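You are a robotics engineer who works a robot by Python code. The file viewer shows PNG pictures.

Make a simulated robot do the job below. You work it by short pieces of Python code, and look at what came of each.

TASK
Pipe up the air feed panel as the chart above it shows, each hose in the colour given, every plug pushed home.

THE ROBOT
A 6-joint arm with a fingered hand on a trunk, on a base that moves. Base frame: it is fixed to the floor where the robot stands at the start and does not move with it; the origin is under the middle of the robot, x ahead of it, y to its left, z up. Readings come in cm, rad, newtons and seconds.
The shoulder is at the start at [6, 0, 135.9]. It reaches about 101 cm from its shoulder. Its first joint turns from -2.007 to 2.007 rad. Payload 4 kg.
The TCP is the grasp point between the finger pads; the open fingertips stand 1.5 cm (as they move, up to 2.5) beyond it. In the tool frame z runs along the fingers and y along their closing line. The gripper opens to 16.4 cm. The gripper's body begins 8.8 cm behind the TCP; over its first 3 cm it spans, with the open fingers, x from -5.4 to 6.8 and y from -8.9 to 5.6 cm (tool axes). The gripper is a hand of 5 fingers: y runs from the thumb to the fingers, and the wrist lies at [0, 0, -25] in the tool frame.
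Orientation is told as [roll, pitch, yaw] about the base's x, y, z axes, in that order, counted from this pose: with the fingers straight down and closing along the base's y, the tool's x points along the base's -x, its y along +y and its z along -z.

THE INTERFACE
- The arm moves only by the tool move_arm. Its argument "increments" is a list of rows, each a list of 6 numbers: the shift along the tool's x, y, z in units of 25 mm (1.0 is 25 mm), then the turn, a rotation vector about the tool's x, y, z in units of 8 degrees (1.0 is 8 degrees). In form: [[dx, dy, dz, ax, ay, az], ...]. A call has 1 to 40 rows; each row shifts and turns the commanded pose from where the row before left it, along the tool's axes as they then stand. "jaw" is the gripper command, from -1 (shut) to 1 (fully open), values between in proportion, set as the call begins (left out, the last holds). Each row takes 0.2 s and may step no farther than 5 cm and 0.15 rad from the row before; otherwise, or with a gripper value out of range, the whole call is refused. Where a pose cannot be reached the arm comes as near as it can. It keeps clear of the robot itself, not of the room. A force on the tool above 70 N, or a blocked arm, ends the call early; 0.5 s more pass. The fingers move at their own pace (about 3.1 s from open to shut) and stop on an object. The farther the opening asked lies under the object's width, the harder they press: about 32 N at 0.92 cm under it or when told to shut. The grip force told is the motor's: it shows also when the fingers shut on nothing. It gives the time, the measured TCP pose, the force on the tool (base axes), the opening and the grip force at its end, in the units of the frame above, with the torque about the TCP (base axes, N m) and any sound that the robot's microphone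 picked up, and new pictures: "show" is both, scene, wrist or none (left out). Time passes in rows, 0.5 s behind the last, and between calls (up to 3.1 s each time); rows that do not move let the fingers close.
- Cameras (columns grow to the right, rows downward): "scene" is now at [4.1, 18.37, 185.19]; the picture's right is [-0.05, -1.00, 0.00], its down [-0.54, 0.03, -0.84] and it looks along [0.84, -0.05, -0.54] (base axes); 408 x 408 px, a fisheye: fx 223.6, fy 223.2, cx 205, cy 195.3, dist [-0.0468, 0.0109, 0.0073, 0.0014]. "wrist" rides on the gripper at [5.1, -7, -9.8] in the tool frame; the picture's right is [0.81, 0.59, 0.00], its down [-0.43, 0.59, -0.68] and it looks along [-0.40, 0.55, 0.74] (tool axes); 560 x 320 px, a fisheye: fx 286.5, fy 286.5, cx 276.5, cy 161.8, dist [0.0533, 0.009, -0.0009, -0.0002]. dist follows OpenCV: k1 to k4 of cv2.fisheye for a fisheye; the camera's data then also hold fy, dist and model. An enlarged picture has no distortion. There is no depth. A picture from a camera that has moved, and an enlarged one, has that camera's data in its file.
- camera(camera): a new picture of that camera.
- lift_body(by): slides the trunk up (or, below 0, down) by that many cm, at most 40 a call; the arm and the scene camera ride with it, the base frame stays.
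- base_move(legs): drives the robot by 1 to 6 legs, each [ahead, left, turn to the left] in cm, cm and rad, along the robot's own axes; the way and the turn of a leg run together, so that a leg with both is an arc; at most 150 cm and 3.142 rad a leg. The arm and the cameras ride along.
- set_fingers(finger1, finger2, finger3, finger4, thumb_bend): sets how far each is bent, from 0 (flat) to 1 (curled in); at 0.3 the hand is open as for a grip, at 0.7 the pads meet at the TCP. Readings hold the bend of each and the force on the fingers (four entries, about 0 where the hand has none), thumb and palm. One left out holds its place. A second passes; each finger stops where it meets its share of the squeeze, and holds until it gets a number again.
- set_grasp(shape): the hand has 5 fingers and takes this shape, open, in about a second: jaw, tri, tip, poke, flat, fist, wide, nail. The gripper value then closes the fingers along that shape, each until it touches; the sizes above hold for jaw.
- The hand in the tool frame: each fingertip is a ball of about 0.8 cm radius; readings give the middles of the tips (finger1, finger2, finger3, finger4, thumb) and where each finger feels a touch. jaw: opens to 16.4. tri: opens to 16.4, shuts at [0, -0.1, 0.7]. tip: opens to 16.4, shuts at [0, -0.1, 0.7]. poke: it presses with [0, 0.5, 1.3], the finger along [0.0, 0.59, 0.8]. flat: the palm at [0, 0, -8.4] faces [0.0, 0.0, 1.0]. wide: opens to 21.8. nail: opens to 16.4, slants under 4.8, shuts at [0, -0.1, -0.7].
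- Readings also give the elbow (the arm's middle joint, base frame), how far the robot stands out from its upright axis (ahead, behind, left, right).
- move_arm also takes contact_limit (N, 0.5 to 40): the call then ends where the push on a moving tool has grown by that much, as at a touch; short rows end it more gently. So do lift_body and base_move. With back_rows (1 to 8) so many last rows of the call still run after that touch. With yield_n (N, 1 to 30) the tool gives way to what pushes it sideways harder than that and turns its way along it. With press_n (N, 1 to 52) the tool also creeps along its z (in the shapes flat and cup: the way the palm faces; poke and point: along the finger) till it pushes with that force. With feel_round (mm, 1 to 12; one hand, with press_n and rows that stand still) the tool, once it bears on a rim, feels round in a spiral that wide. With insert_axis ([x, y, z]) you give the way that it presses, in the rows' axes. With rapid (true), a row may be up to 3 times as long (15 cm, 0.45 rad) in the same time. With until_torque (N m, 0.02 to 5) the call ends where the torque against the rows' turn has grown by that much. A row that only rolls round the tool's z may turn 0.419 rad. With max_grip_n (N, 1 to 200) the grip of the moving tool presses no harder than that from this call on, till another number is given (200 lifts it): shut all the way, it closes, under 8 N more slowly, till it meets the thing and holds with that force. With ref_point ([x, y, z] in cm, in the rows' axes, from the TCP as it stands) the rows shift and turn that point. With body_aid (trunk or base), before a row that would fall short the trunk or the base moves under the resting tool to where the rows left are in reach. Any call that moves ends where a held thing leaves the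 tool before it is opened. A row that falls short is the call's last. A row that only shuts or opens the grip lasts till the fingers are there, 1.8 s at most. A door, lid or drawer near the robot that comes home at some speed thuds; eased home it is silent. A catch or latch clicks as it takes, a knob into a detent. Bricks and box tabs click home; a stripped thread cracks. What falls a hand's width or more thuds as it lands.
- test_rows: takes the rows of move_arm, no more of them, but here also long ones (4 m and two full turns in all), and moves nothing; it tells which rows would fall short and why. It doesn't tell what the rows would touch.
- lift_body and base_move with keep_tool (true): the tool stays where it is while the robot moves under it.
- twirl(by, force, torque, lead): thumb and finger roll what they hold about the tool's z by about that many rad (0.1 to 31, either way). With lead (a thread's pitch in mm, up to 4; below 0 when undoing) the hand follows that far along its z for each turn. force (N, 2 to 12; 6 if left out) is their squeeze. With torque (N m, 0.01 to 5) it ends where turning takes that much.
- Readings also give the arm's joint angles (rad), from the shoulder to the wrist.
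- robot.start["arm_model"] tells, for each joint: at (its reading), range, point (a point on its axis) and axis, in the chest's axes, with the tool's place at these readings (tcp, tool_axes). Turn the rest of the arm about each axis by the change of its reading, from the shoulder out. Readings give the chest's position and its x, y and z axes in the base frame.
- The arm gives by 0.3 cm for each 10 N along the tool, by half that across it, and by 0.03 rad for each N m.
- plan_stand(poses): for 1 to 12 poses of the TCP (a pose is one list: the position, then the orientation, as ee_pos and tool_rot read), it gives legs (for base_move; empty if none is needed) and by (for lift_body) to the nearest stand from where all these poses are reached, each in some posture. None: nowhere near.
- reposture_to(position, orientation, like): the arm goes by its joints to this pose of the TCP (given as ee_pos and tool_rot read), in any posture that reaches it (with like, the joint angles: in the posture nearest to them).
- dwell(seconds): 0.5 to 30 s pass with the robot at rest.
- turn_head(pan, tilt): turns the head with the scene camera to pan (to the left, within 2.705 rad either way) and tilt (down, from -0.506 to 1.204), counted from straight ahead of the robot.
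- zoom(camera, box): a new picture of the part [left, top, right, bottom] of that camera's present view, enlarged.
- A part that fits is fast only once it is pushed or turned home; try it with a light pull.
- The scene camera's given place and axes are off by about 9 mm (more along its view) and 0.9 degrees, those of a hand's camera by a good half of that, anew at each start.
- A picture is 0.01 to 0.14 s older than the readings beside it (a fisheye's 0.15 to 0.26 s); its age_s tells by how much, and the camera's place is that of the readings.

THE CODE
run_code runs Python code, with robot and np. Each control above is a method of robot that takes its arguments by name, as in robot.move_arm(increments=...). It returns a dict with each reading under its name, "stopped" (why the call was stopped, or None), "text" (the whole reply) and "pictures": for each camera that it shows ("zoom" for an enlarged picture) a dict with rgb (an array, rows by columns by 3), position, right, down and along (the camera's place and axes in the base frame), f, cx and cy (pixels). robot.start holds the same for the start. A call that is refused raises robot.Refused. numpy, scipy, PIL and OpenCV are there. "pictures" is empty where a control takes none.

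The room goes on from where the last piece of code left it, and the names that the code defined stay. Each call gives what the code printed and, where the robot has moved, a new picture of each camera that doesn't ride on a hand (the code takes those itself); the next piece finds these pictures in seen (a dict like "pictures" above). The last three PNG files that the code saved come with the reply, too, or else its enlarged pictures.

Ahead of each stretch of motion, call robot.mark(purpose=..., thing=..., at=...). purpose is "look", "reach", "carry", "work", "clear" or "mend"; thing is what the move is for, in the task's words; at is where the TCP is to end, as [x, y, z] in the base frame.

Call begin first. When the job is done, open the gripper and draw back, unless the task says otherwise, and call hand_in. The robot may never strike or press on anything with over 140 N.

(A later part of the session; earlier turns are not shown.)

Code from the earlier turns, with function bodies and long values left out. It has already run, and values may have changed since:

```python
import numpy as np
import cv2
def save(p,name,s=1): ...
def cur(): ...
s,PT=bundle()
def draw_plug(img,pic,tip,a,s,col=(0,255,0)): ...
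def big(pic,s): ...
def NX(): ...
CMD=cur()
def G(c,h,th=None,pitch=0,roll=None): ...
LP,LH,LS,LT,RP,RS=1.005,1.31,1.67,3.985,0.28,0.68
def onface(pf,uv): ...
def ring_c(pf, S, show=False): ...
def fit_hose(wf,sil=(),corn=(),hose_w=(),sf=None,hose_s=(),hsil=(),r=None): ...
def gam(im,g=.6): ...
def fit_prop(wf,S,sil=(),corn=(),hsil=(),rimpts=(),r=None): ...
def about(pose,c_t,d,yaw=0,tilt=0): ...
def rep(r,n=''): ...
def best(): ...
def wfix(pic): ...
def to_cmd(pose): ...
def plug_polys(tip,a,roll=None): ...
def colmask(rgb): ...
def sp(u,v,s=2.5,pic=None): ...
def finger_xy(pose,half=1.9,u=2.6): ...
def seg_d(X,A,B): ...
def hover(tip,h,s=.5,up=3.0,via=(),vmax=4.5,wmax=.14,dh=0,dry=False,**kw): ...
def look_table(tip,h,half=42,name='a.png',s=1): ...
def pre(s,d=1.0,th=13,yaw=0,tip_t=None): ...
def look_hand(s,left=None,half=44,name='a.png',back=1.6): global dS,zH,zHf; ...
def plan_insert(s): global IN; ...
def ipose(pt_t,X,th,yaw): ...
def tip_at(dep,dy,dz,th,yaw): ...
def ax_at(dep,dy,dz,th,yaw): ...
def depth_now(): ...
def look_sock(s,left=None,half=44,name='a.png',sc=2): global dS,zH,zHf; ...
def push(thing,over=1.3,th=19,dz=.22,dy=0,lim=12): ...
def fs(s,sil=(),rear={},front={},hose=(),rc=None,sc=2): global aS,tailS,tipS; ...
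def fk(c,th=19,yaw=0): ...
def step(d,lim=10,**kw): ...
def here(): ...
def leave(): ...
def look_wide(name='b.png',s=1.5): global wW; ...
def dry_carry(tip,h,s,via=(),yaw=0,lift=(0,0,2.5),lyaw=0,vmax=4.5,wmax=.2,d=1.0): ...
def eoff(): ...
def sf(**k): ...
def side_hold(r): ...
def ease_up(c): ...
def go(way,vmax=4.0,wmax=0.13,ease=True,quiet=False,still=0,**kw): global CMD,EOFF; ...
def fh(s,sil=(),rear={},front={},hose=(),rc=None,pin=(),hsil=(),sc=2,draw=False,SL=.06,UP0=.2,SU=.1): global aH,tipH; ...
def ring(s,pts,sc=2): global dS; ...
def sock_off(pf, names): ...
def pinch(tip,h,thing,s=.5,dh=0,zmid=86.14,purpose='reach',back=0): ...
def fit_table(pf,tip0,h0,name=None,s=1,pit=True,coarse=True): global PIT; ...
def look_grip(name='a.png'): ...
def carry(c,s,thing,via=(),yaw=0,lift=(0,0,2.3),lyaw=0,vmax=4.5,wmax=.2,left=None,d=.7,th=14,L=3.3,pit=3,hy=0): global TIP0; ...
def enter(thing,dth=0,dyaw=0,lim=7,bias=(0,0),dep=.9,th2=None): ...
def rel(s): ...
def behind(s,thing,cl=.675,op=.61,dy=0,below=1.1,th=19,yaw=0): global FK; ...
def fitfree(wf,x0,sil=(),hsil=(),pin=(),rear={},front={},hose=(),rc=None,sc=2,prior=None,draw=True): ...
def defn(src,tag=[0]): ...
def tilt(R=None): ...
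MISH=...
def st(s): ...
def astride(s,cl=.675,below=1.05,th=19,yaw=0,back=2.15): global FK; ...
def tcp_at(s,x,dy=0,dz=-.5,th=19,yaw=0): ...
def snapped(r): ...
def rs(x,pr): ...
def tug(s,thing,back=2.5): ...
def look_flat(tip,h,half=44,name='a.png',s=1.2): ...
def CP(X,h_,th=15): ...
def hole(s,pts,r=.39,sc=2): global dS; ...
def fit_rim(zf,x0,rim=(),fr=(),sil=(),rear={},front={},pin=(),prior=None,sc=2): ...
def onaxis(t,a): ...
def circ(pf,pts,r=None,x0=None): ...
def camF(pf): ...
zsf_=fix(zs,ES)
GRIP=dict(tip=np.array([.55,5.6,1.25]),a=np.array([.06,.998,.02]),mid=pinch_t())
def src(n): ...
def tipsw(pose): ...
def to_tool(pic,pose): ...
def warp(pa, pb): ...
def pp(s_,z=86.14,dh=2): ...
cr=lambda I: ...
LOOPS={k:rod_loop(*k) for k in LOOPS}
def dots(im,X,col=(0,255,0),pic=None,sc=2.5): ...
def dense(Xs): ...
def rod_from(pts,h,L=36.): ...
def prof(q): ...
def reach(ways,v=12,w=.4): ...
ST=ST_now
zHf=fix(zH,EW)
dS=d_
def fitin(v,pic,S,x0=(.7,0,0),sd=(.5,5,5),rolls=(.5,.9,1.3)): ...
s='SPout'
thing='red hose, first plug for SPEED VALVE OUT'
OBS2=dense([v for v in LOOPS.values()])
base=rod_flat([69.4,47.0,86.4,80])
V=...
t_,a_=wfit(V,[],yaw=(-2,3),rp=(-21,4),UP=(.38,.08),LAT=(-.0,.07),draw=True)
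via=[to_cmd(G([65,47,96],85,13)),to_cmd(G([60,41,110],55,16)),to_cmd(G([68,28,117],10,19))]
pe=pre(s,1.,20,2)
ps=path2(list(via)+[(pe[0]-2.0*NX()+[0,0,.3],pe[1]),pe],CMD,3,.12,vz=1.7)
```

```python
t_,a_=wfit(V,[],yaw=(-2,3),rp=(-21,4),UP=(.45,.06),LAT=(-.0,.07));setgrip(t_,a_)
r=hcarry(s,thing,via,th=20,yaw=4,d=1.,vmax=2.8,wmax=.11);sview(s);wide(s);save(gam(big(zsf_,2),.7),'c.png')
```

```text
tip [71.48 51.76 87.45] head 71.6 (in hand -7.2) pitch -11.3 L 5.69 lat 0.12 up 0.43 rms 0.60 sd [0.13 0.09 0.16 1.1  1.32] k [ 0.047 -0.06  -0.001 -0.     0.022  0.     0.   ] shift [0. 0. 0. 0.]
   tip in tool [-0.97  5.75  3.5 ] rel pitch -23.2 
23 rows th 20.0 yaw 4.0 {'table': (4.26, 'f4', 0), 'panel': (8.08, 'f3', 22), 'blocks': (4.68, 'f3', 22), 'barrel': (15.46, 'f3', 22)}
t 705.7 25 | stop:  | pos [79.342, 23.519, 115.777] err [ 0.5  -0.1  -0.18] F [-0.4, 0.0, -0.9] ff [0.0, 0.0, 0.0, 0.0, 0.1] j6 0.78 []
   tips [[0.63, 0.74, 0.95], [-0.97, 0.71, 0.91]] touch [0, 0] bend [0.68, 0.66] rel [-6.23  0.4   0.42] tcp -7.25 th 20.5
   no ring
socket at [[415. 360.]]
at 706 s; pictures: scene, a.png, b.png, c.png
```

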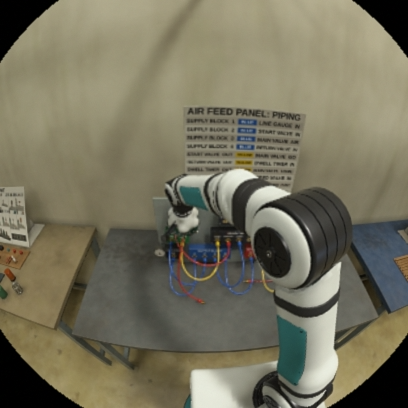

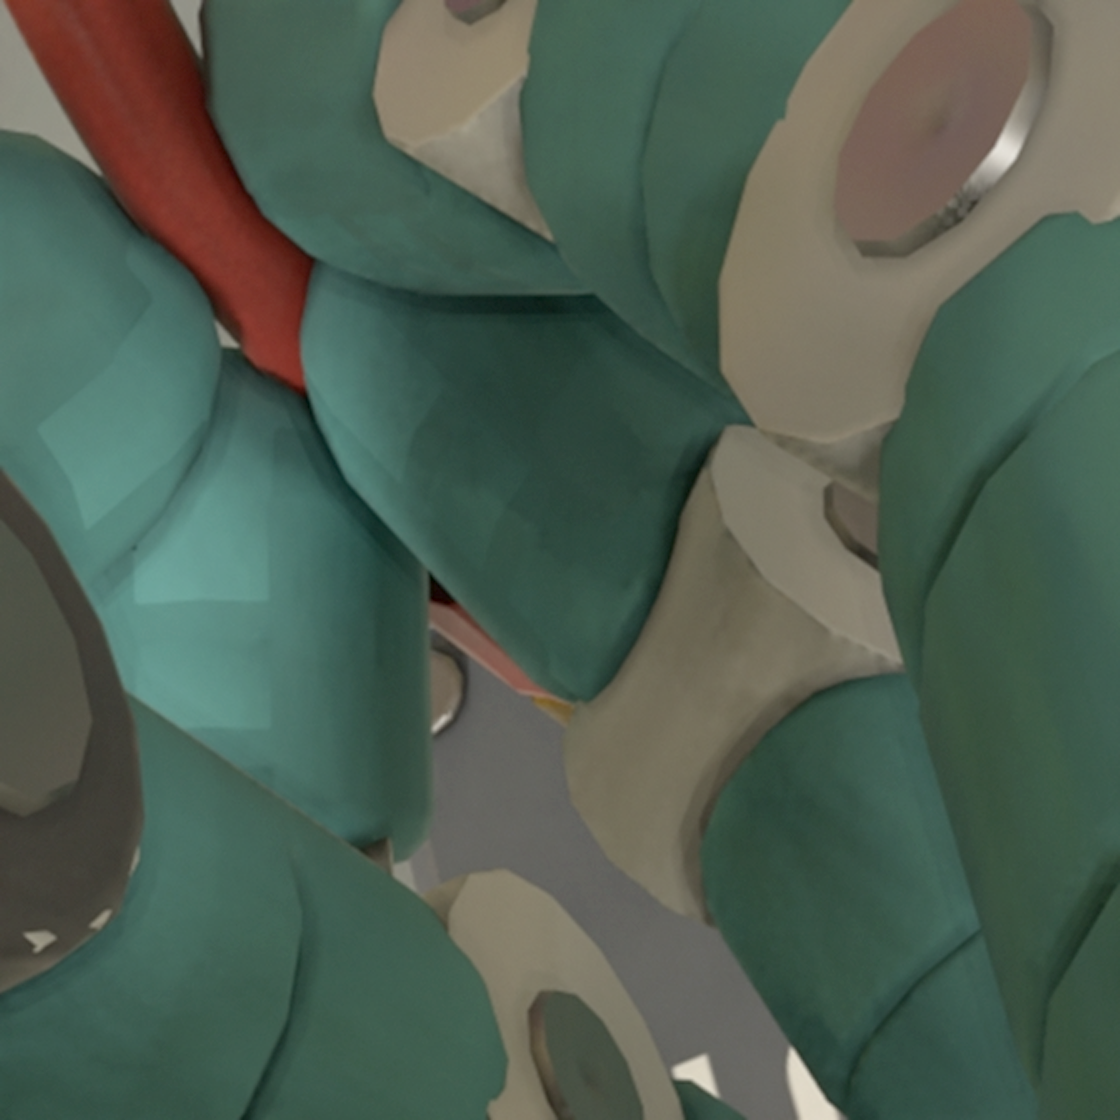

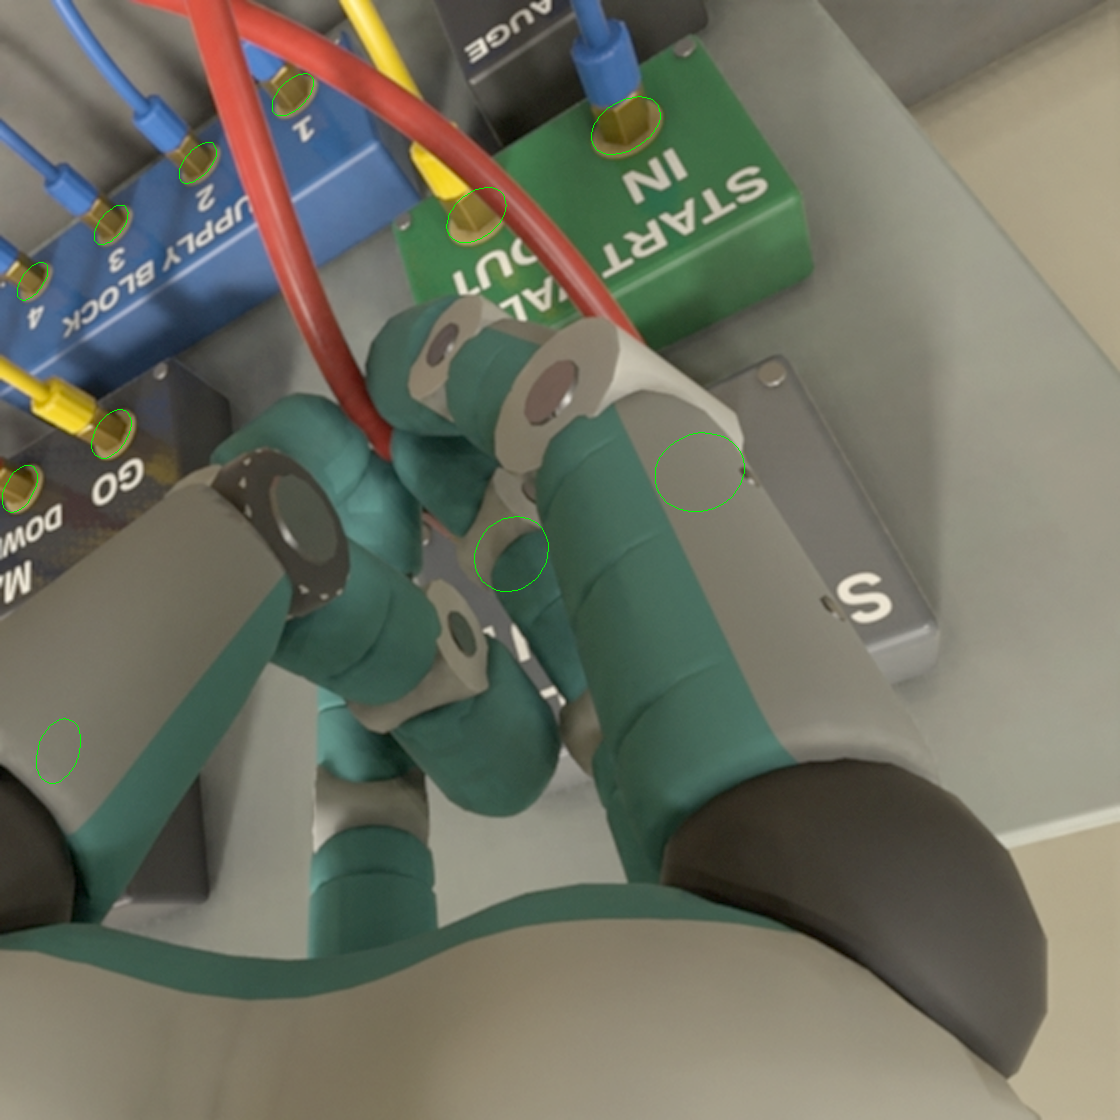

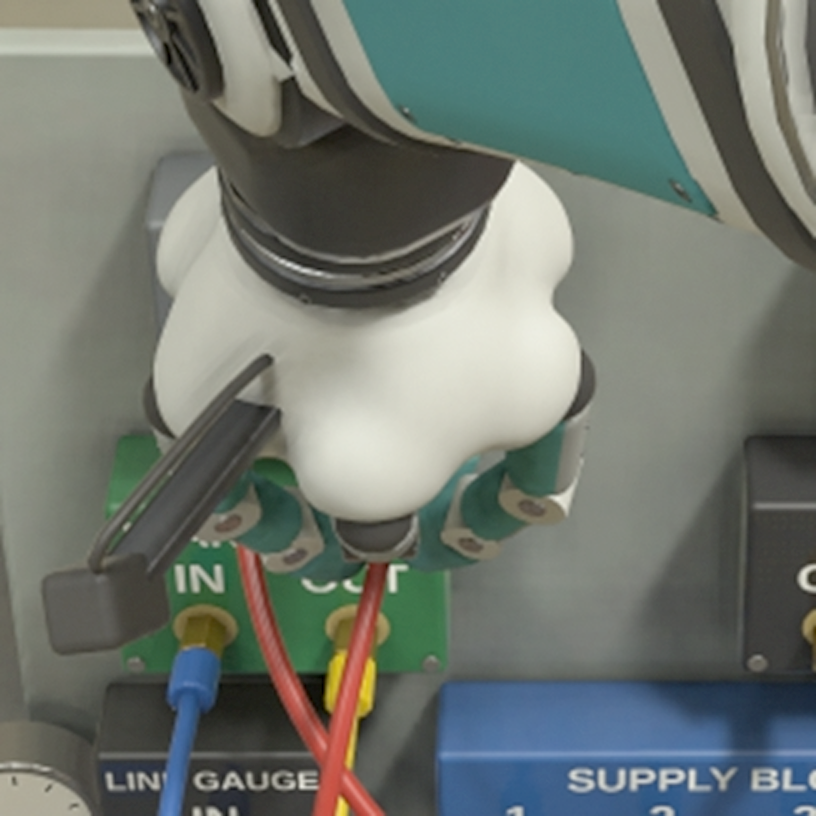

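```python
crop(zHf,(400,550,640,790),9,.55,'b.png');cmp2((0,440,100,400),2.4);socks(s,['STin','GO','STout'])
```

```text
ring off [0.003 0.198] pts 59 / 76
   ring off [0.204 0.187] pts 45 / 57
   ring off [0.049 0.185] pts 40 / 59
   dS [0.16 0.02 0.01]
at 706 s; pictures: b.png, a.png
```

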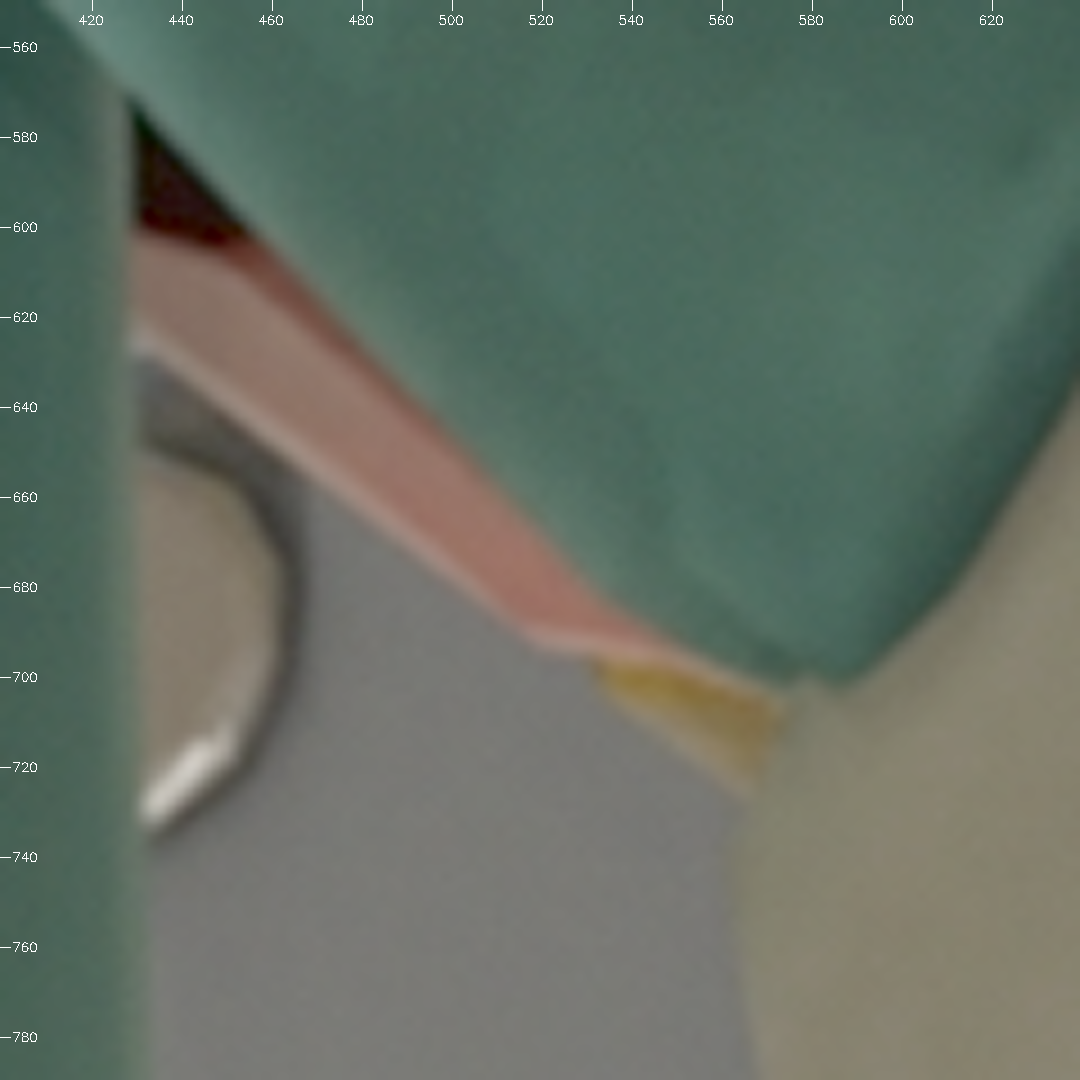

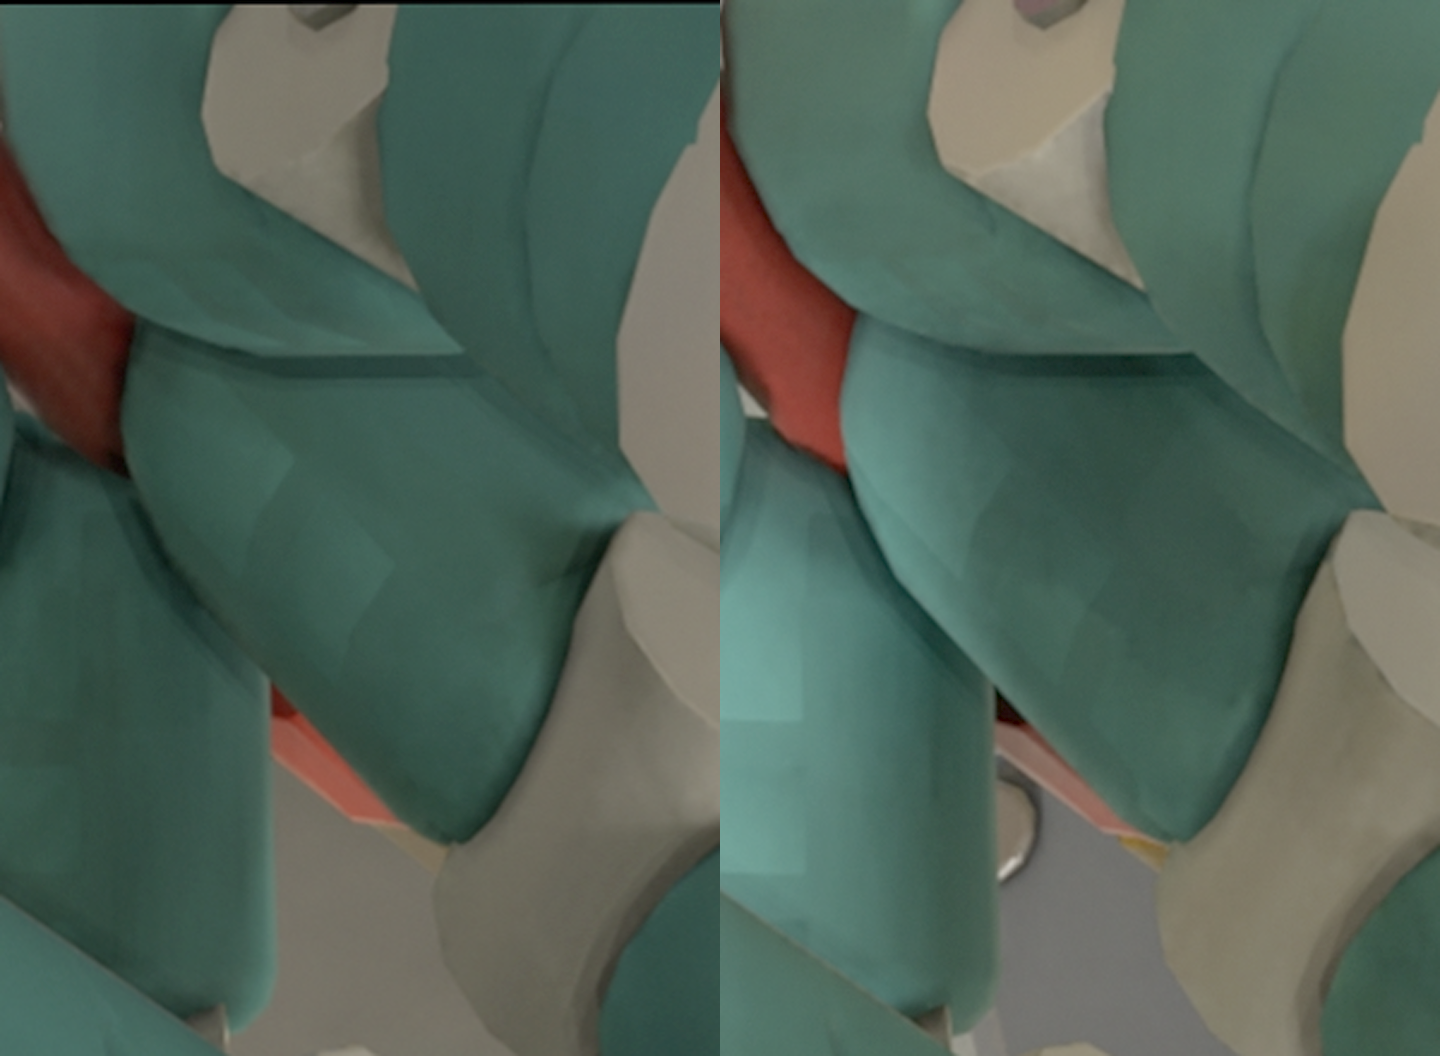

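```python
dR=dS.copy();screw(s,[(436,647),(455,657),(466,680),(464,702),(455,722),(436,737)]);dScr=dS.copy()
cam=zHf['position'];ry=(PT[s]-cam)/(PT[s]-cam)[0];print('ray',np.round(ry,2),'rings at face',np.round(dR-dR[0]*ry,2),'screw',np.round(dScr,2))
dS=dR
V=dict(sil=[(433,629),(470,657),(515,691)],rim=[(432,601),(448,604),(456,602)],fr=[(519,694),(540,696),(568,705)],hsil=[(540,709),(563,726)],rear={1:(530,700)},hose=[(100,20),(160,140),(225,245),(280,325)])
for up,rp in(((.45,.06),(-21,3)),((.33,.06),(-21,3))):
    t_,a_=wfit(V,[],yaw=(-4,3),rp=rp,UP=up,LAT=(.05,.07),s=s,draw=True)
V2=dict(V);V2.pop('rear');t2,a2=wfit(V2,[],yaw=(-4,3),rp=(-21,3),UP=(.42,.06),LAT=(.05,.07),s=s)
```

```text
dS [0.   0.09 0.07]
ray [ 1.   -0.31 -0.5 ] rings at face [0.   0.07 0.09] screw [0.   0.09 0.07]
tip [ 86.04  23.03 114.73] head -0.9 (in hand -4.8) pitch -0.7 L 5.70 lat 0.12 up 0.42 rms 0.50 sd [0.12 0.13 0.15 1.25 1.5 ] k [ 0.042 -0.154 -0.002 -0.     0.019  0.     0.   ] shift [0. 0. 0. 0.]
   tip in tool [-0.76  5.88  3.32] rel pitch -21.2 [-0.71  0.09  0.04]
tip [ 85.89  23.09 114.8 ] head -0.8 (in hand -4.7) pitch -0.9 L 5.55 lat 0.07 up 0.32 rms 0.44 sd [0.11 0.12 0.15 1.25 1.51] k [ 0.039 -0.144 -0.002 -0.     0.019  0.     0.   ] shift [0. 0. 0. 0.]
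   tip in tool [-0.69  5.77  3.2 ] rel pitch -21.4 [-0.86  0.15  0.11]
tip [ 86.    23.02 114.73] head -1.2 (in hand -5.1) pitch -0.9 L 5.66 lat 0.11 up 0.40 rms 0.49 sd [0.13 0.11 0.14 1.11 1.4 ] k [ 0.042 -0.148 -0.002 -0.     0.019  0.     0.   ] shift [0. 0. 0. 0.]
   tip in tool [-0.77  5.84  3.3 ] rel pitch -21.4 [-0.75  0.07  0.04]
at 706 s; pictures: b.png
```

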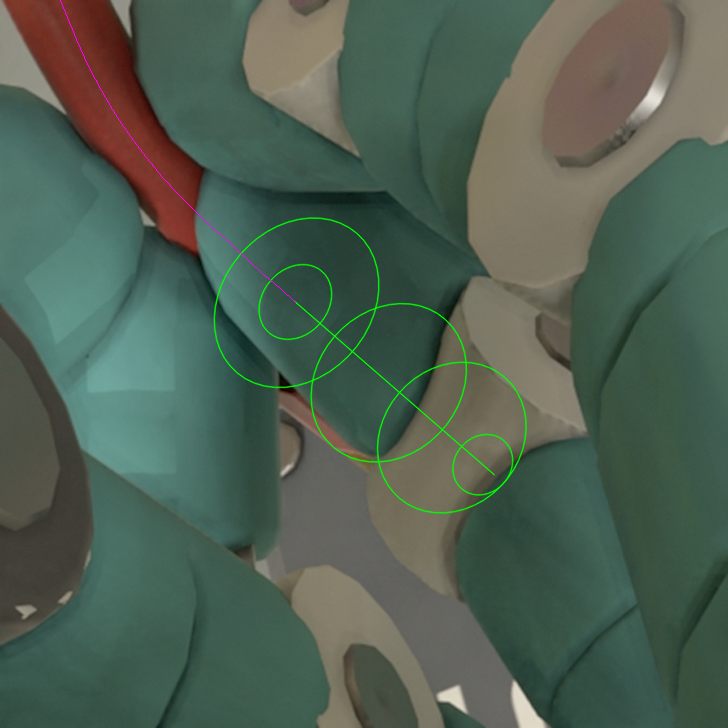

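```python
setgrip(t2,a2);OLD=(zHf,zsf_,cur());q=feed(s,thing,gain=1.,dep=.8);socks(s,['STin','GO','STout']);print(rel(s))
```

```text
t 707.4 7 | stop:  | pos [80.558, 23.5, 115.835] err [ 0.16 -0.03 -0.08] F [-4.0, -0.2, 0.2] ff [0.0, 0.1, 0.1, 0.0, 0.0] j6 0.792 []
   tips [[0.63, 0.63, 0.92], [-0.97, 0.71, 0.91]] touch [0, 0] bend [0.68, 0.67] rel [-5.23  0.42  0.52] tcp -6.04 th 20.5
   no ring
   tip by fingers [0.41 0.05 0.09]
   ring off [0.162 0.177] pts 61 / 74
   ring off [0.255 0.122] pts 42 / 54
   ring off [0.189 0.164] pts 42 / 63
   dS [0.08 0.16 0.06]
[-5.15  0.28  0.47]
at 707 s; pictures: scene, a.png
```

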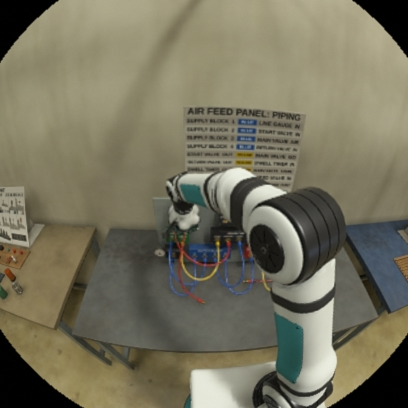

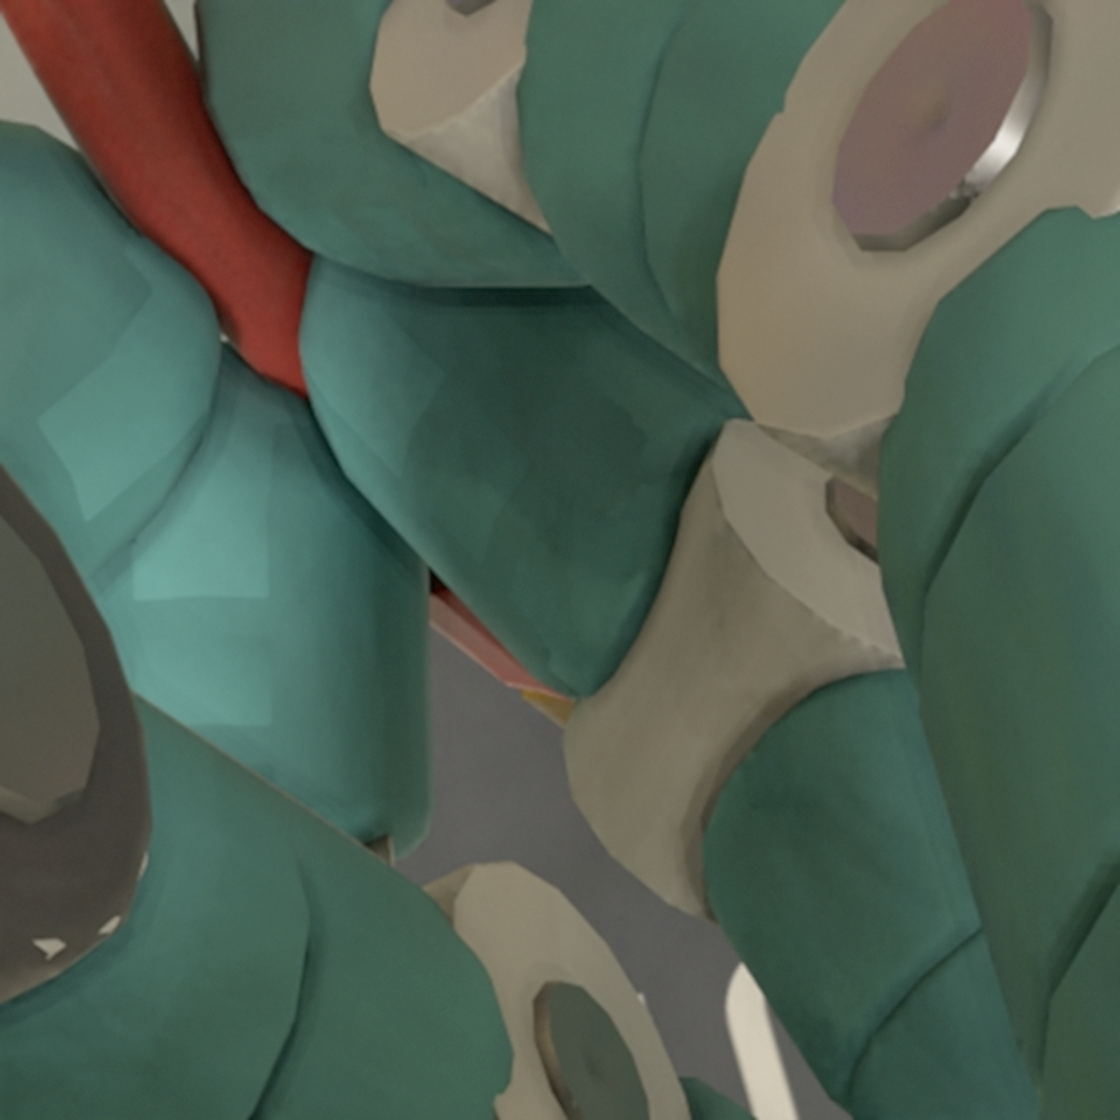

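```python
ok=hhome(s,thing,y=.08,z=.3,fw=2.1,lim=15,yaw=-2)
```

```text
{'table': (28.98, 'f1', 0), 'panel': (5.16, 'f3', 0), 'blocks': (1.76, 'f3', 0), 'barrel': (13.93, 'f4', 0)}
t 709.3 7 | stop: stopped in row 7: the force on the tool changed by as much as was aske | pos [81.323, 23.186, 115.57] err [0. 0. 0.] F [-11.5, 0.1, -1.3] ff [0.1, 0.0, 0.1, 0.0, 0.0] j6 0.813 []
   tips [[0.62, 0.29, 0.68], [-0.79, 0.38, 0.7]] touch [0, 0] bend [0.7, 0.7] rel [-4.79  0.01  0.3 ] tcp -5.26 th 20.0
   snapped False
at 709 s; pictures: scene
```

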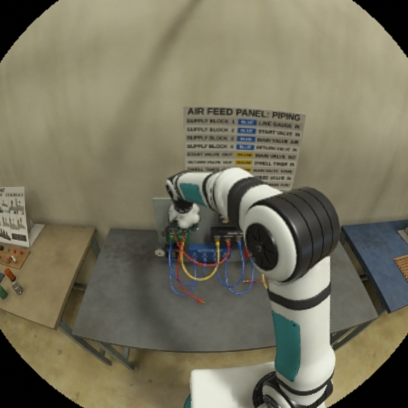

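```python
d_=dS.copy();hlook(s);dS=d_;socks(s,['STin','GO','STout']);print(rel(s),ST['fingertips'],ST['wrist_force'],ST['torque'])
crop(zHf,(360,480,660,780),7,.55,'b.png');sview(s);save(gam(big(zsf_,2),.7),'c.png');crop(zHf,(360,480,660,780),7,.55,'b.png')
```

```text
no ring
   ring off [-0.009  0.239] pts 57 / 70
   ring off [0.226 0.236] pts 41 / 55
   ring off [0.048 0.231] pts 39 / 60
   dS [0.17 0.01 0.02]
[-4.88  0.16  0.33] [[1.32, -0.79, 0.92], [0.62, 0.29, 0.68], [-0.79, 0.38, 0.7], [-0.69, -0.73, 0.62], [0.05, 2.9, -4.05]] [-11.5, 0.1, -1.3] [-0.04, 0.14, 0.0]
socket at [[413. 359.]]
at 709 s; pictures: a.png, c.png, b.png
```

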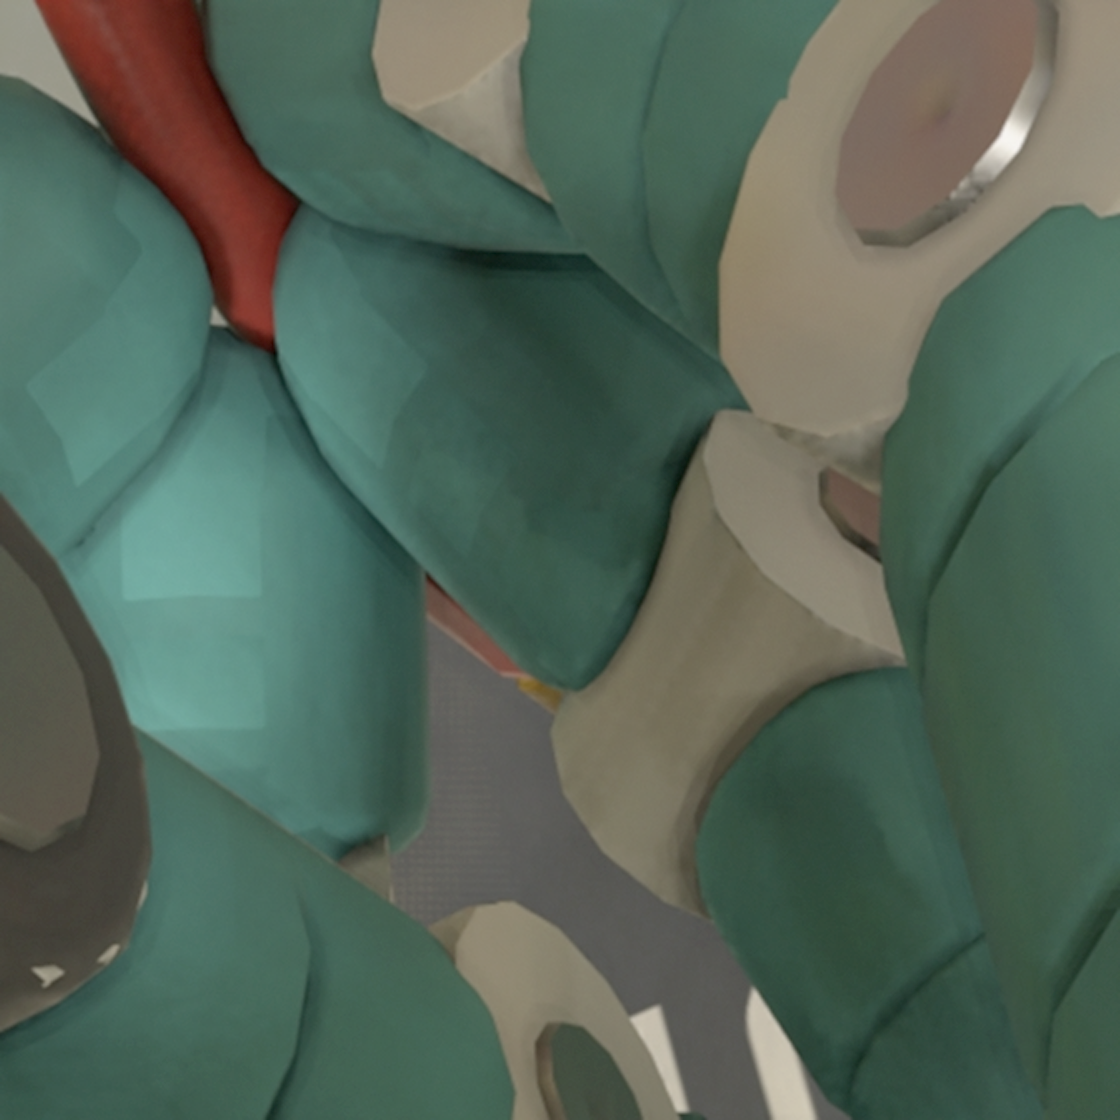

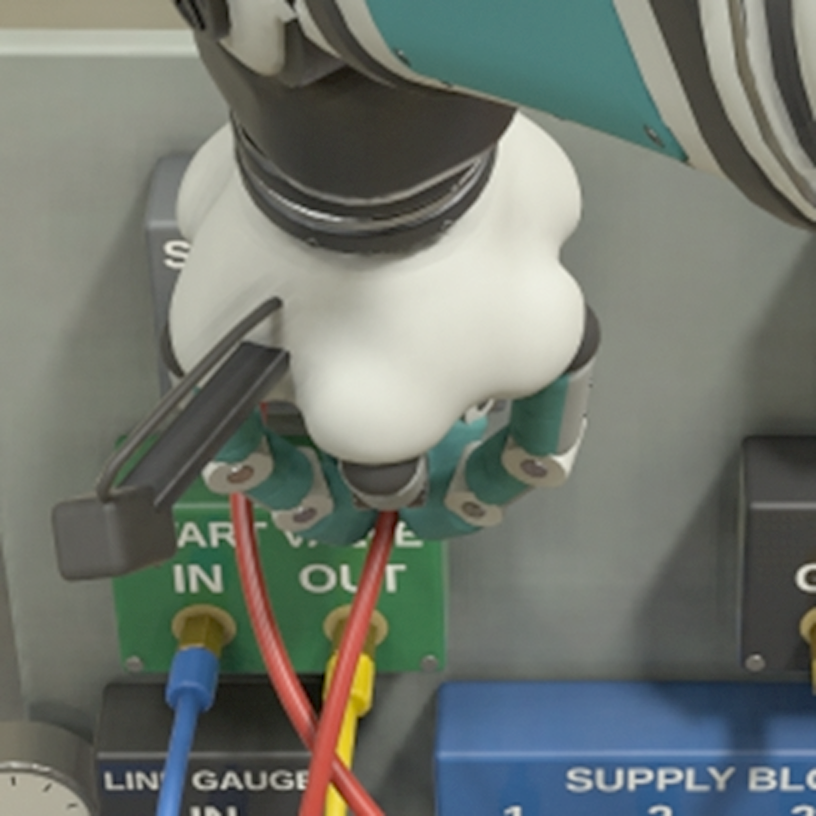

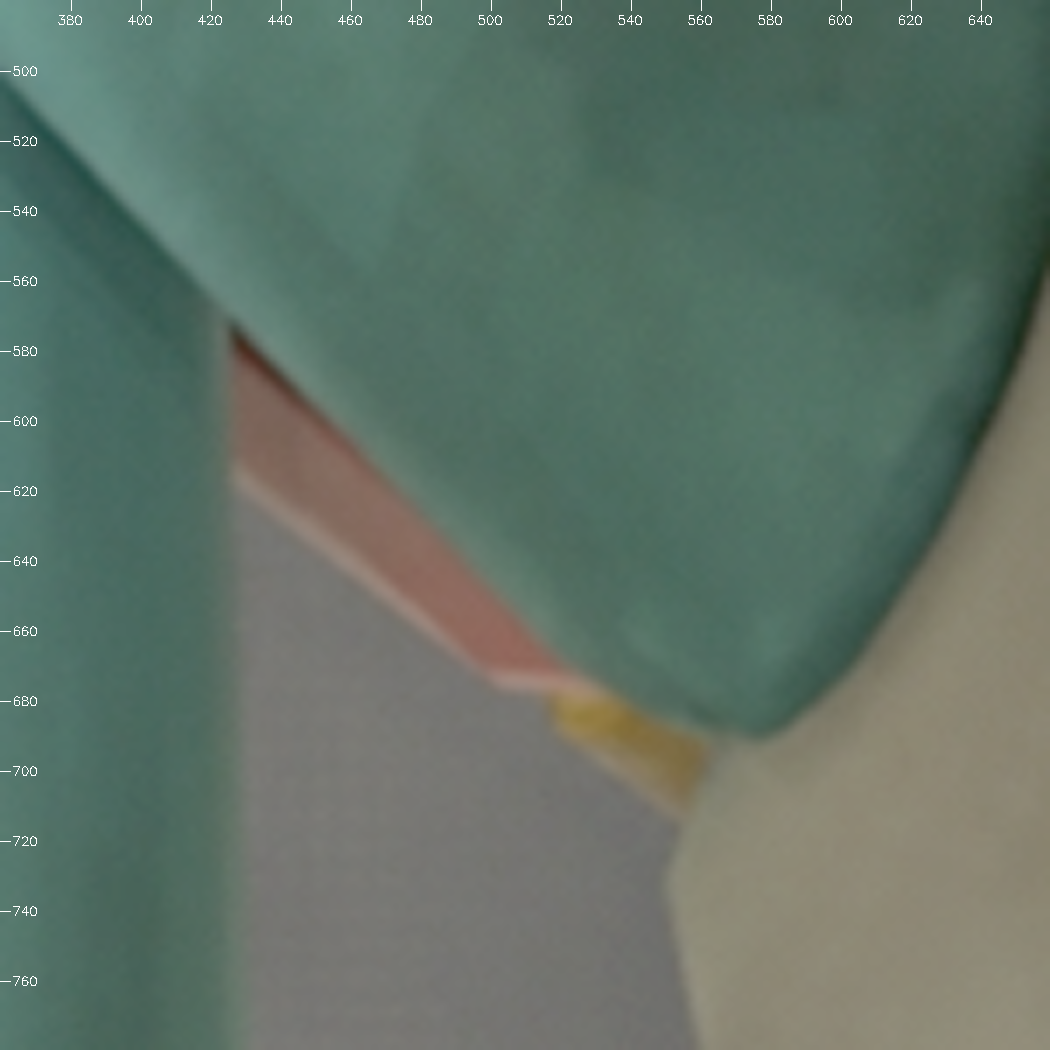

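```python
V=dict(sil=[(430,622),(465,648),(498,674)],fr=[(503,677),(520,678),(536,681)],hsil=[(528,695),(553,713)],rear={1:(517,687)},hose=[(120,20),(165,110),(225,210),(250,290)])
t_,a_=wfit(V,[],yaw=(-3,3),rp=(-21,3),UP=(.45,.1),LAT=(.05,.1),s=s)
t3,a3=fitin(V,zHf,PT[s]+dS,x0=(.5,0,0),sd=(.5,3,3))
im=gam(big(zHf,2),.6);draw_plug(im,zHf,t3,a3,2);draw_plug(im,zHf,PT[s]+dS+LP*NX(),NX(),2,(255,0,255));save(im,'a.png')
```

```text
tip [ 87.21  22.67 114.61] head -3.2 (in hand -5.1) pitch -0.4 L 5.36 lat -0.00 up 0.43 rms 0.65 sd [0.25 0.18 0.26 1.74 2.8 ] k [ 0.044 -0.187 -0.001 -0.     0.025  0.     0.   ] shift [0. 0. 0. 0.]
   tip in tool [-0.55  5.2   2.92] rel pitch -20.4 [ 0.46 -0.26 -0.1 ]
depth 0.34 (home 1.00) yaw -0.3 pitch 0.8 off [-0.07  0.03] rms 0.52 sd [0.21 1.8  2.55]
at 709 s; pictures: a.png
```

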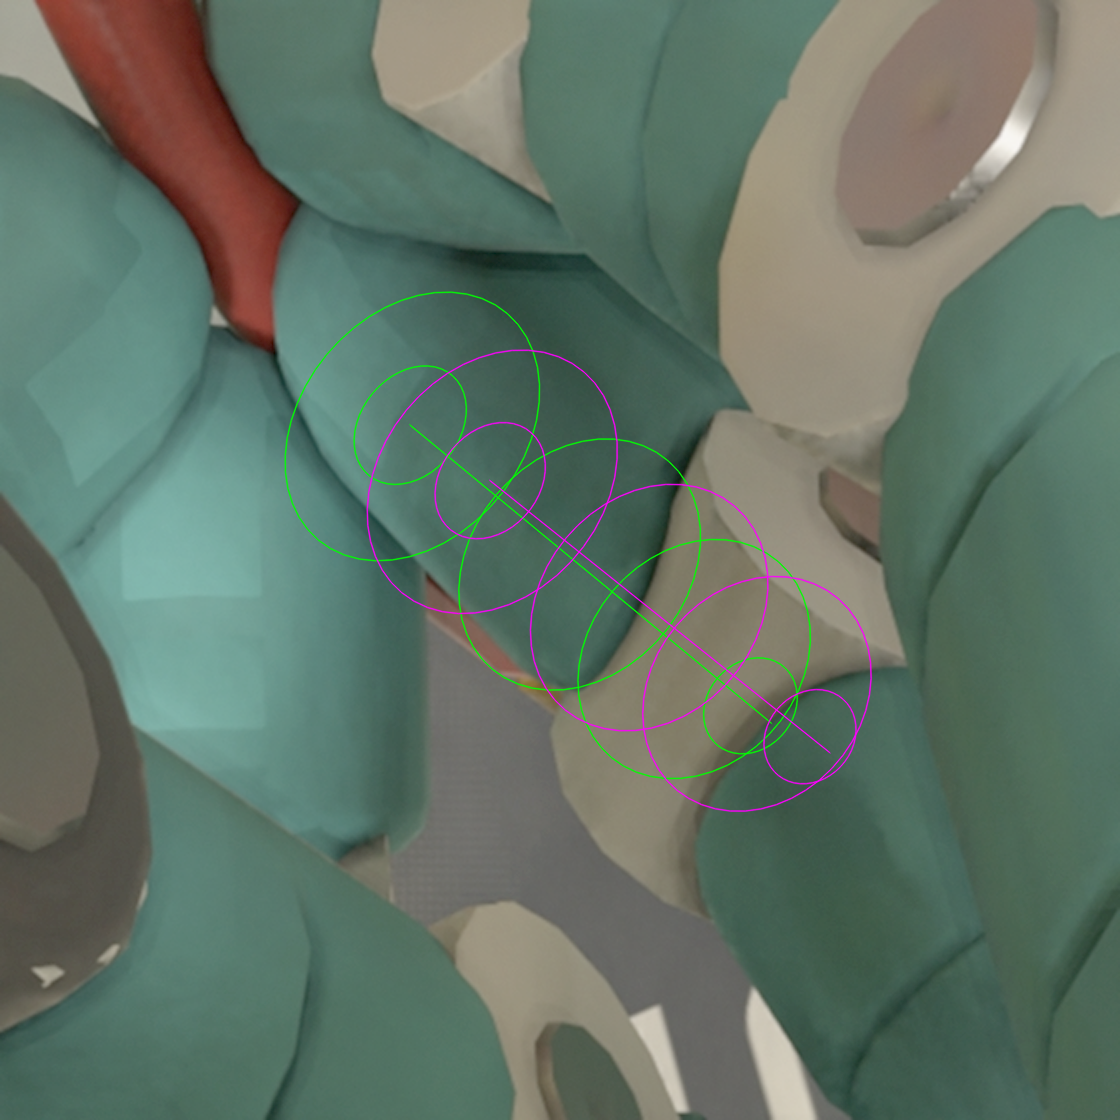

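```python
p0,R_=CMD;d=np.array([0,.0,0.])
ps=[(p0+a*NX()+f*d,R_) for a,f in((.3,1),(.6,1),(.85,1),(1.1,1),(1.3,1))]
robot.mark(purpose='work',thing=thing,at=[float(x) for x in ps[-1][0]])
r=run(ps,0,contact_limit=11);st(s);print(snapped(r))
```

```text
t 710.8 5 | stop: stopped in row 5: the force on the tool changed by as much as was aske | pos [81.31, 23.172, 115.695] err [0. 0. 0.] F [-13.2, -1.2, -0.9] ff [0.1, 0.0, 0.0, 0.0, 0.0] j6 0.824 []
   tips [[0.75, 0.23, 0.68], [-0.79, 0.38, 0.7]] touch [0, 0] bend [0.7, 0.7] rel [-4.93  0.22  0.44] tcp -5.28 th 19.7
False
at 711 s; pictures: scene
```

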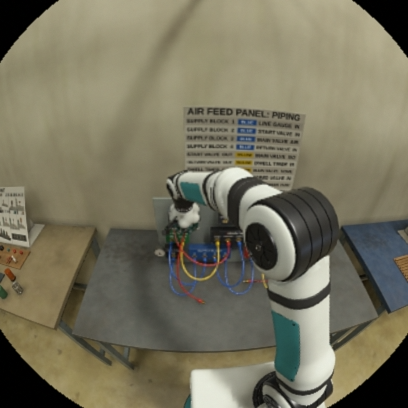

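```python
MISH.append('SPout: pin missed the hole and was pressed on the block face with about 22 N')
d_=dS.copy();hlook(s);dS=d_;socks(s,['STin','GO','STout']);print(rel(s),ST['fingertips'],ST['wrist_force'],ST['torque'])
crop(zHf,(400,560,600,760),11,.55,'b.png');wide(s,half=110);save(cv2.imread('b.png')[...,::-1].copy(),'c.png');crop(zHf,(400,560,600,760),11,.55,'b.png')
```

```text
no ring
   ring off [0.069 0.161] pts 61 / 69
   ring off [0.214 0.164] pts 44 / 57
   ring off [0.098 0.16 ] pts 44 / 56
   dS [0.11 0.07 0.02]
[-4.86  0.15  0.44] [[1.32, -0.79, 0.92], [0.75, 0.23, 0.68], [-0.79, 0.38, 0.7], [-0.7, -0.91, 0.64], [0.05, 2.9, -4.05]] [-13.2, -1.2, -0.9] [0.01, 0.12, -0.03]
at 711 s; pictures: a.png, c.png, b.png
```

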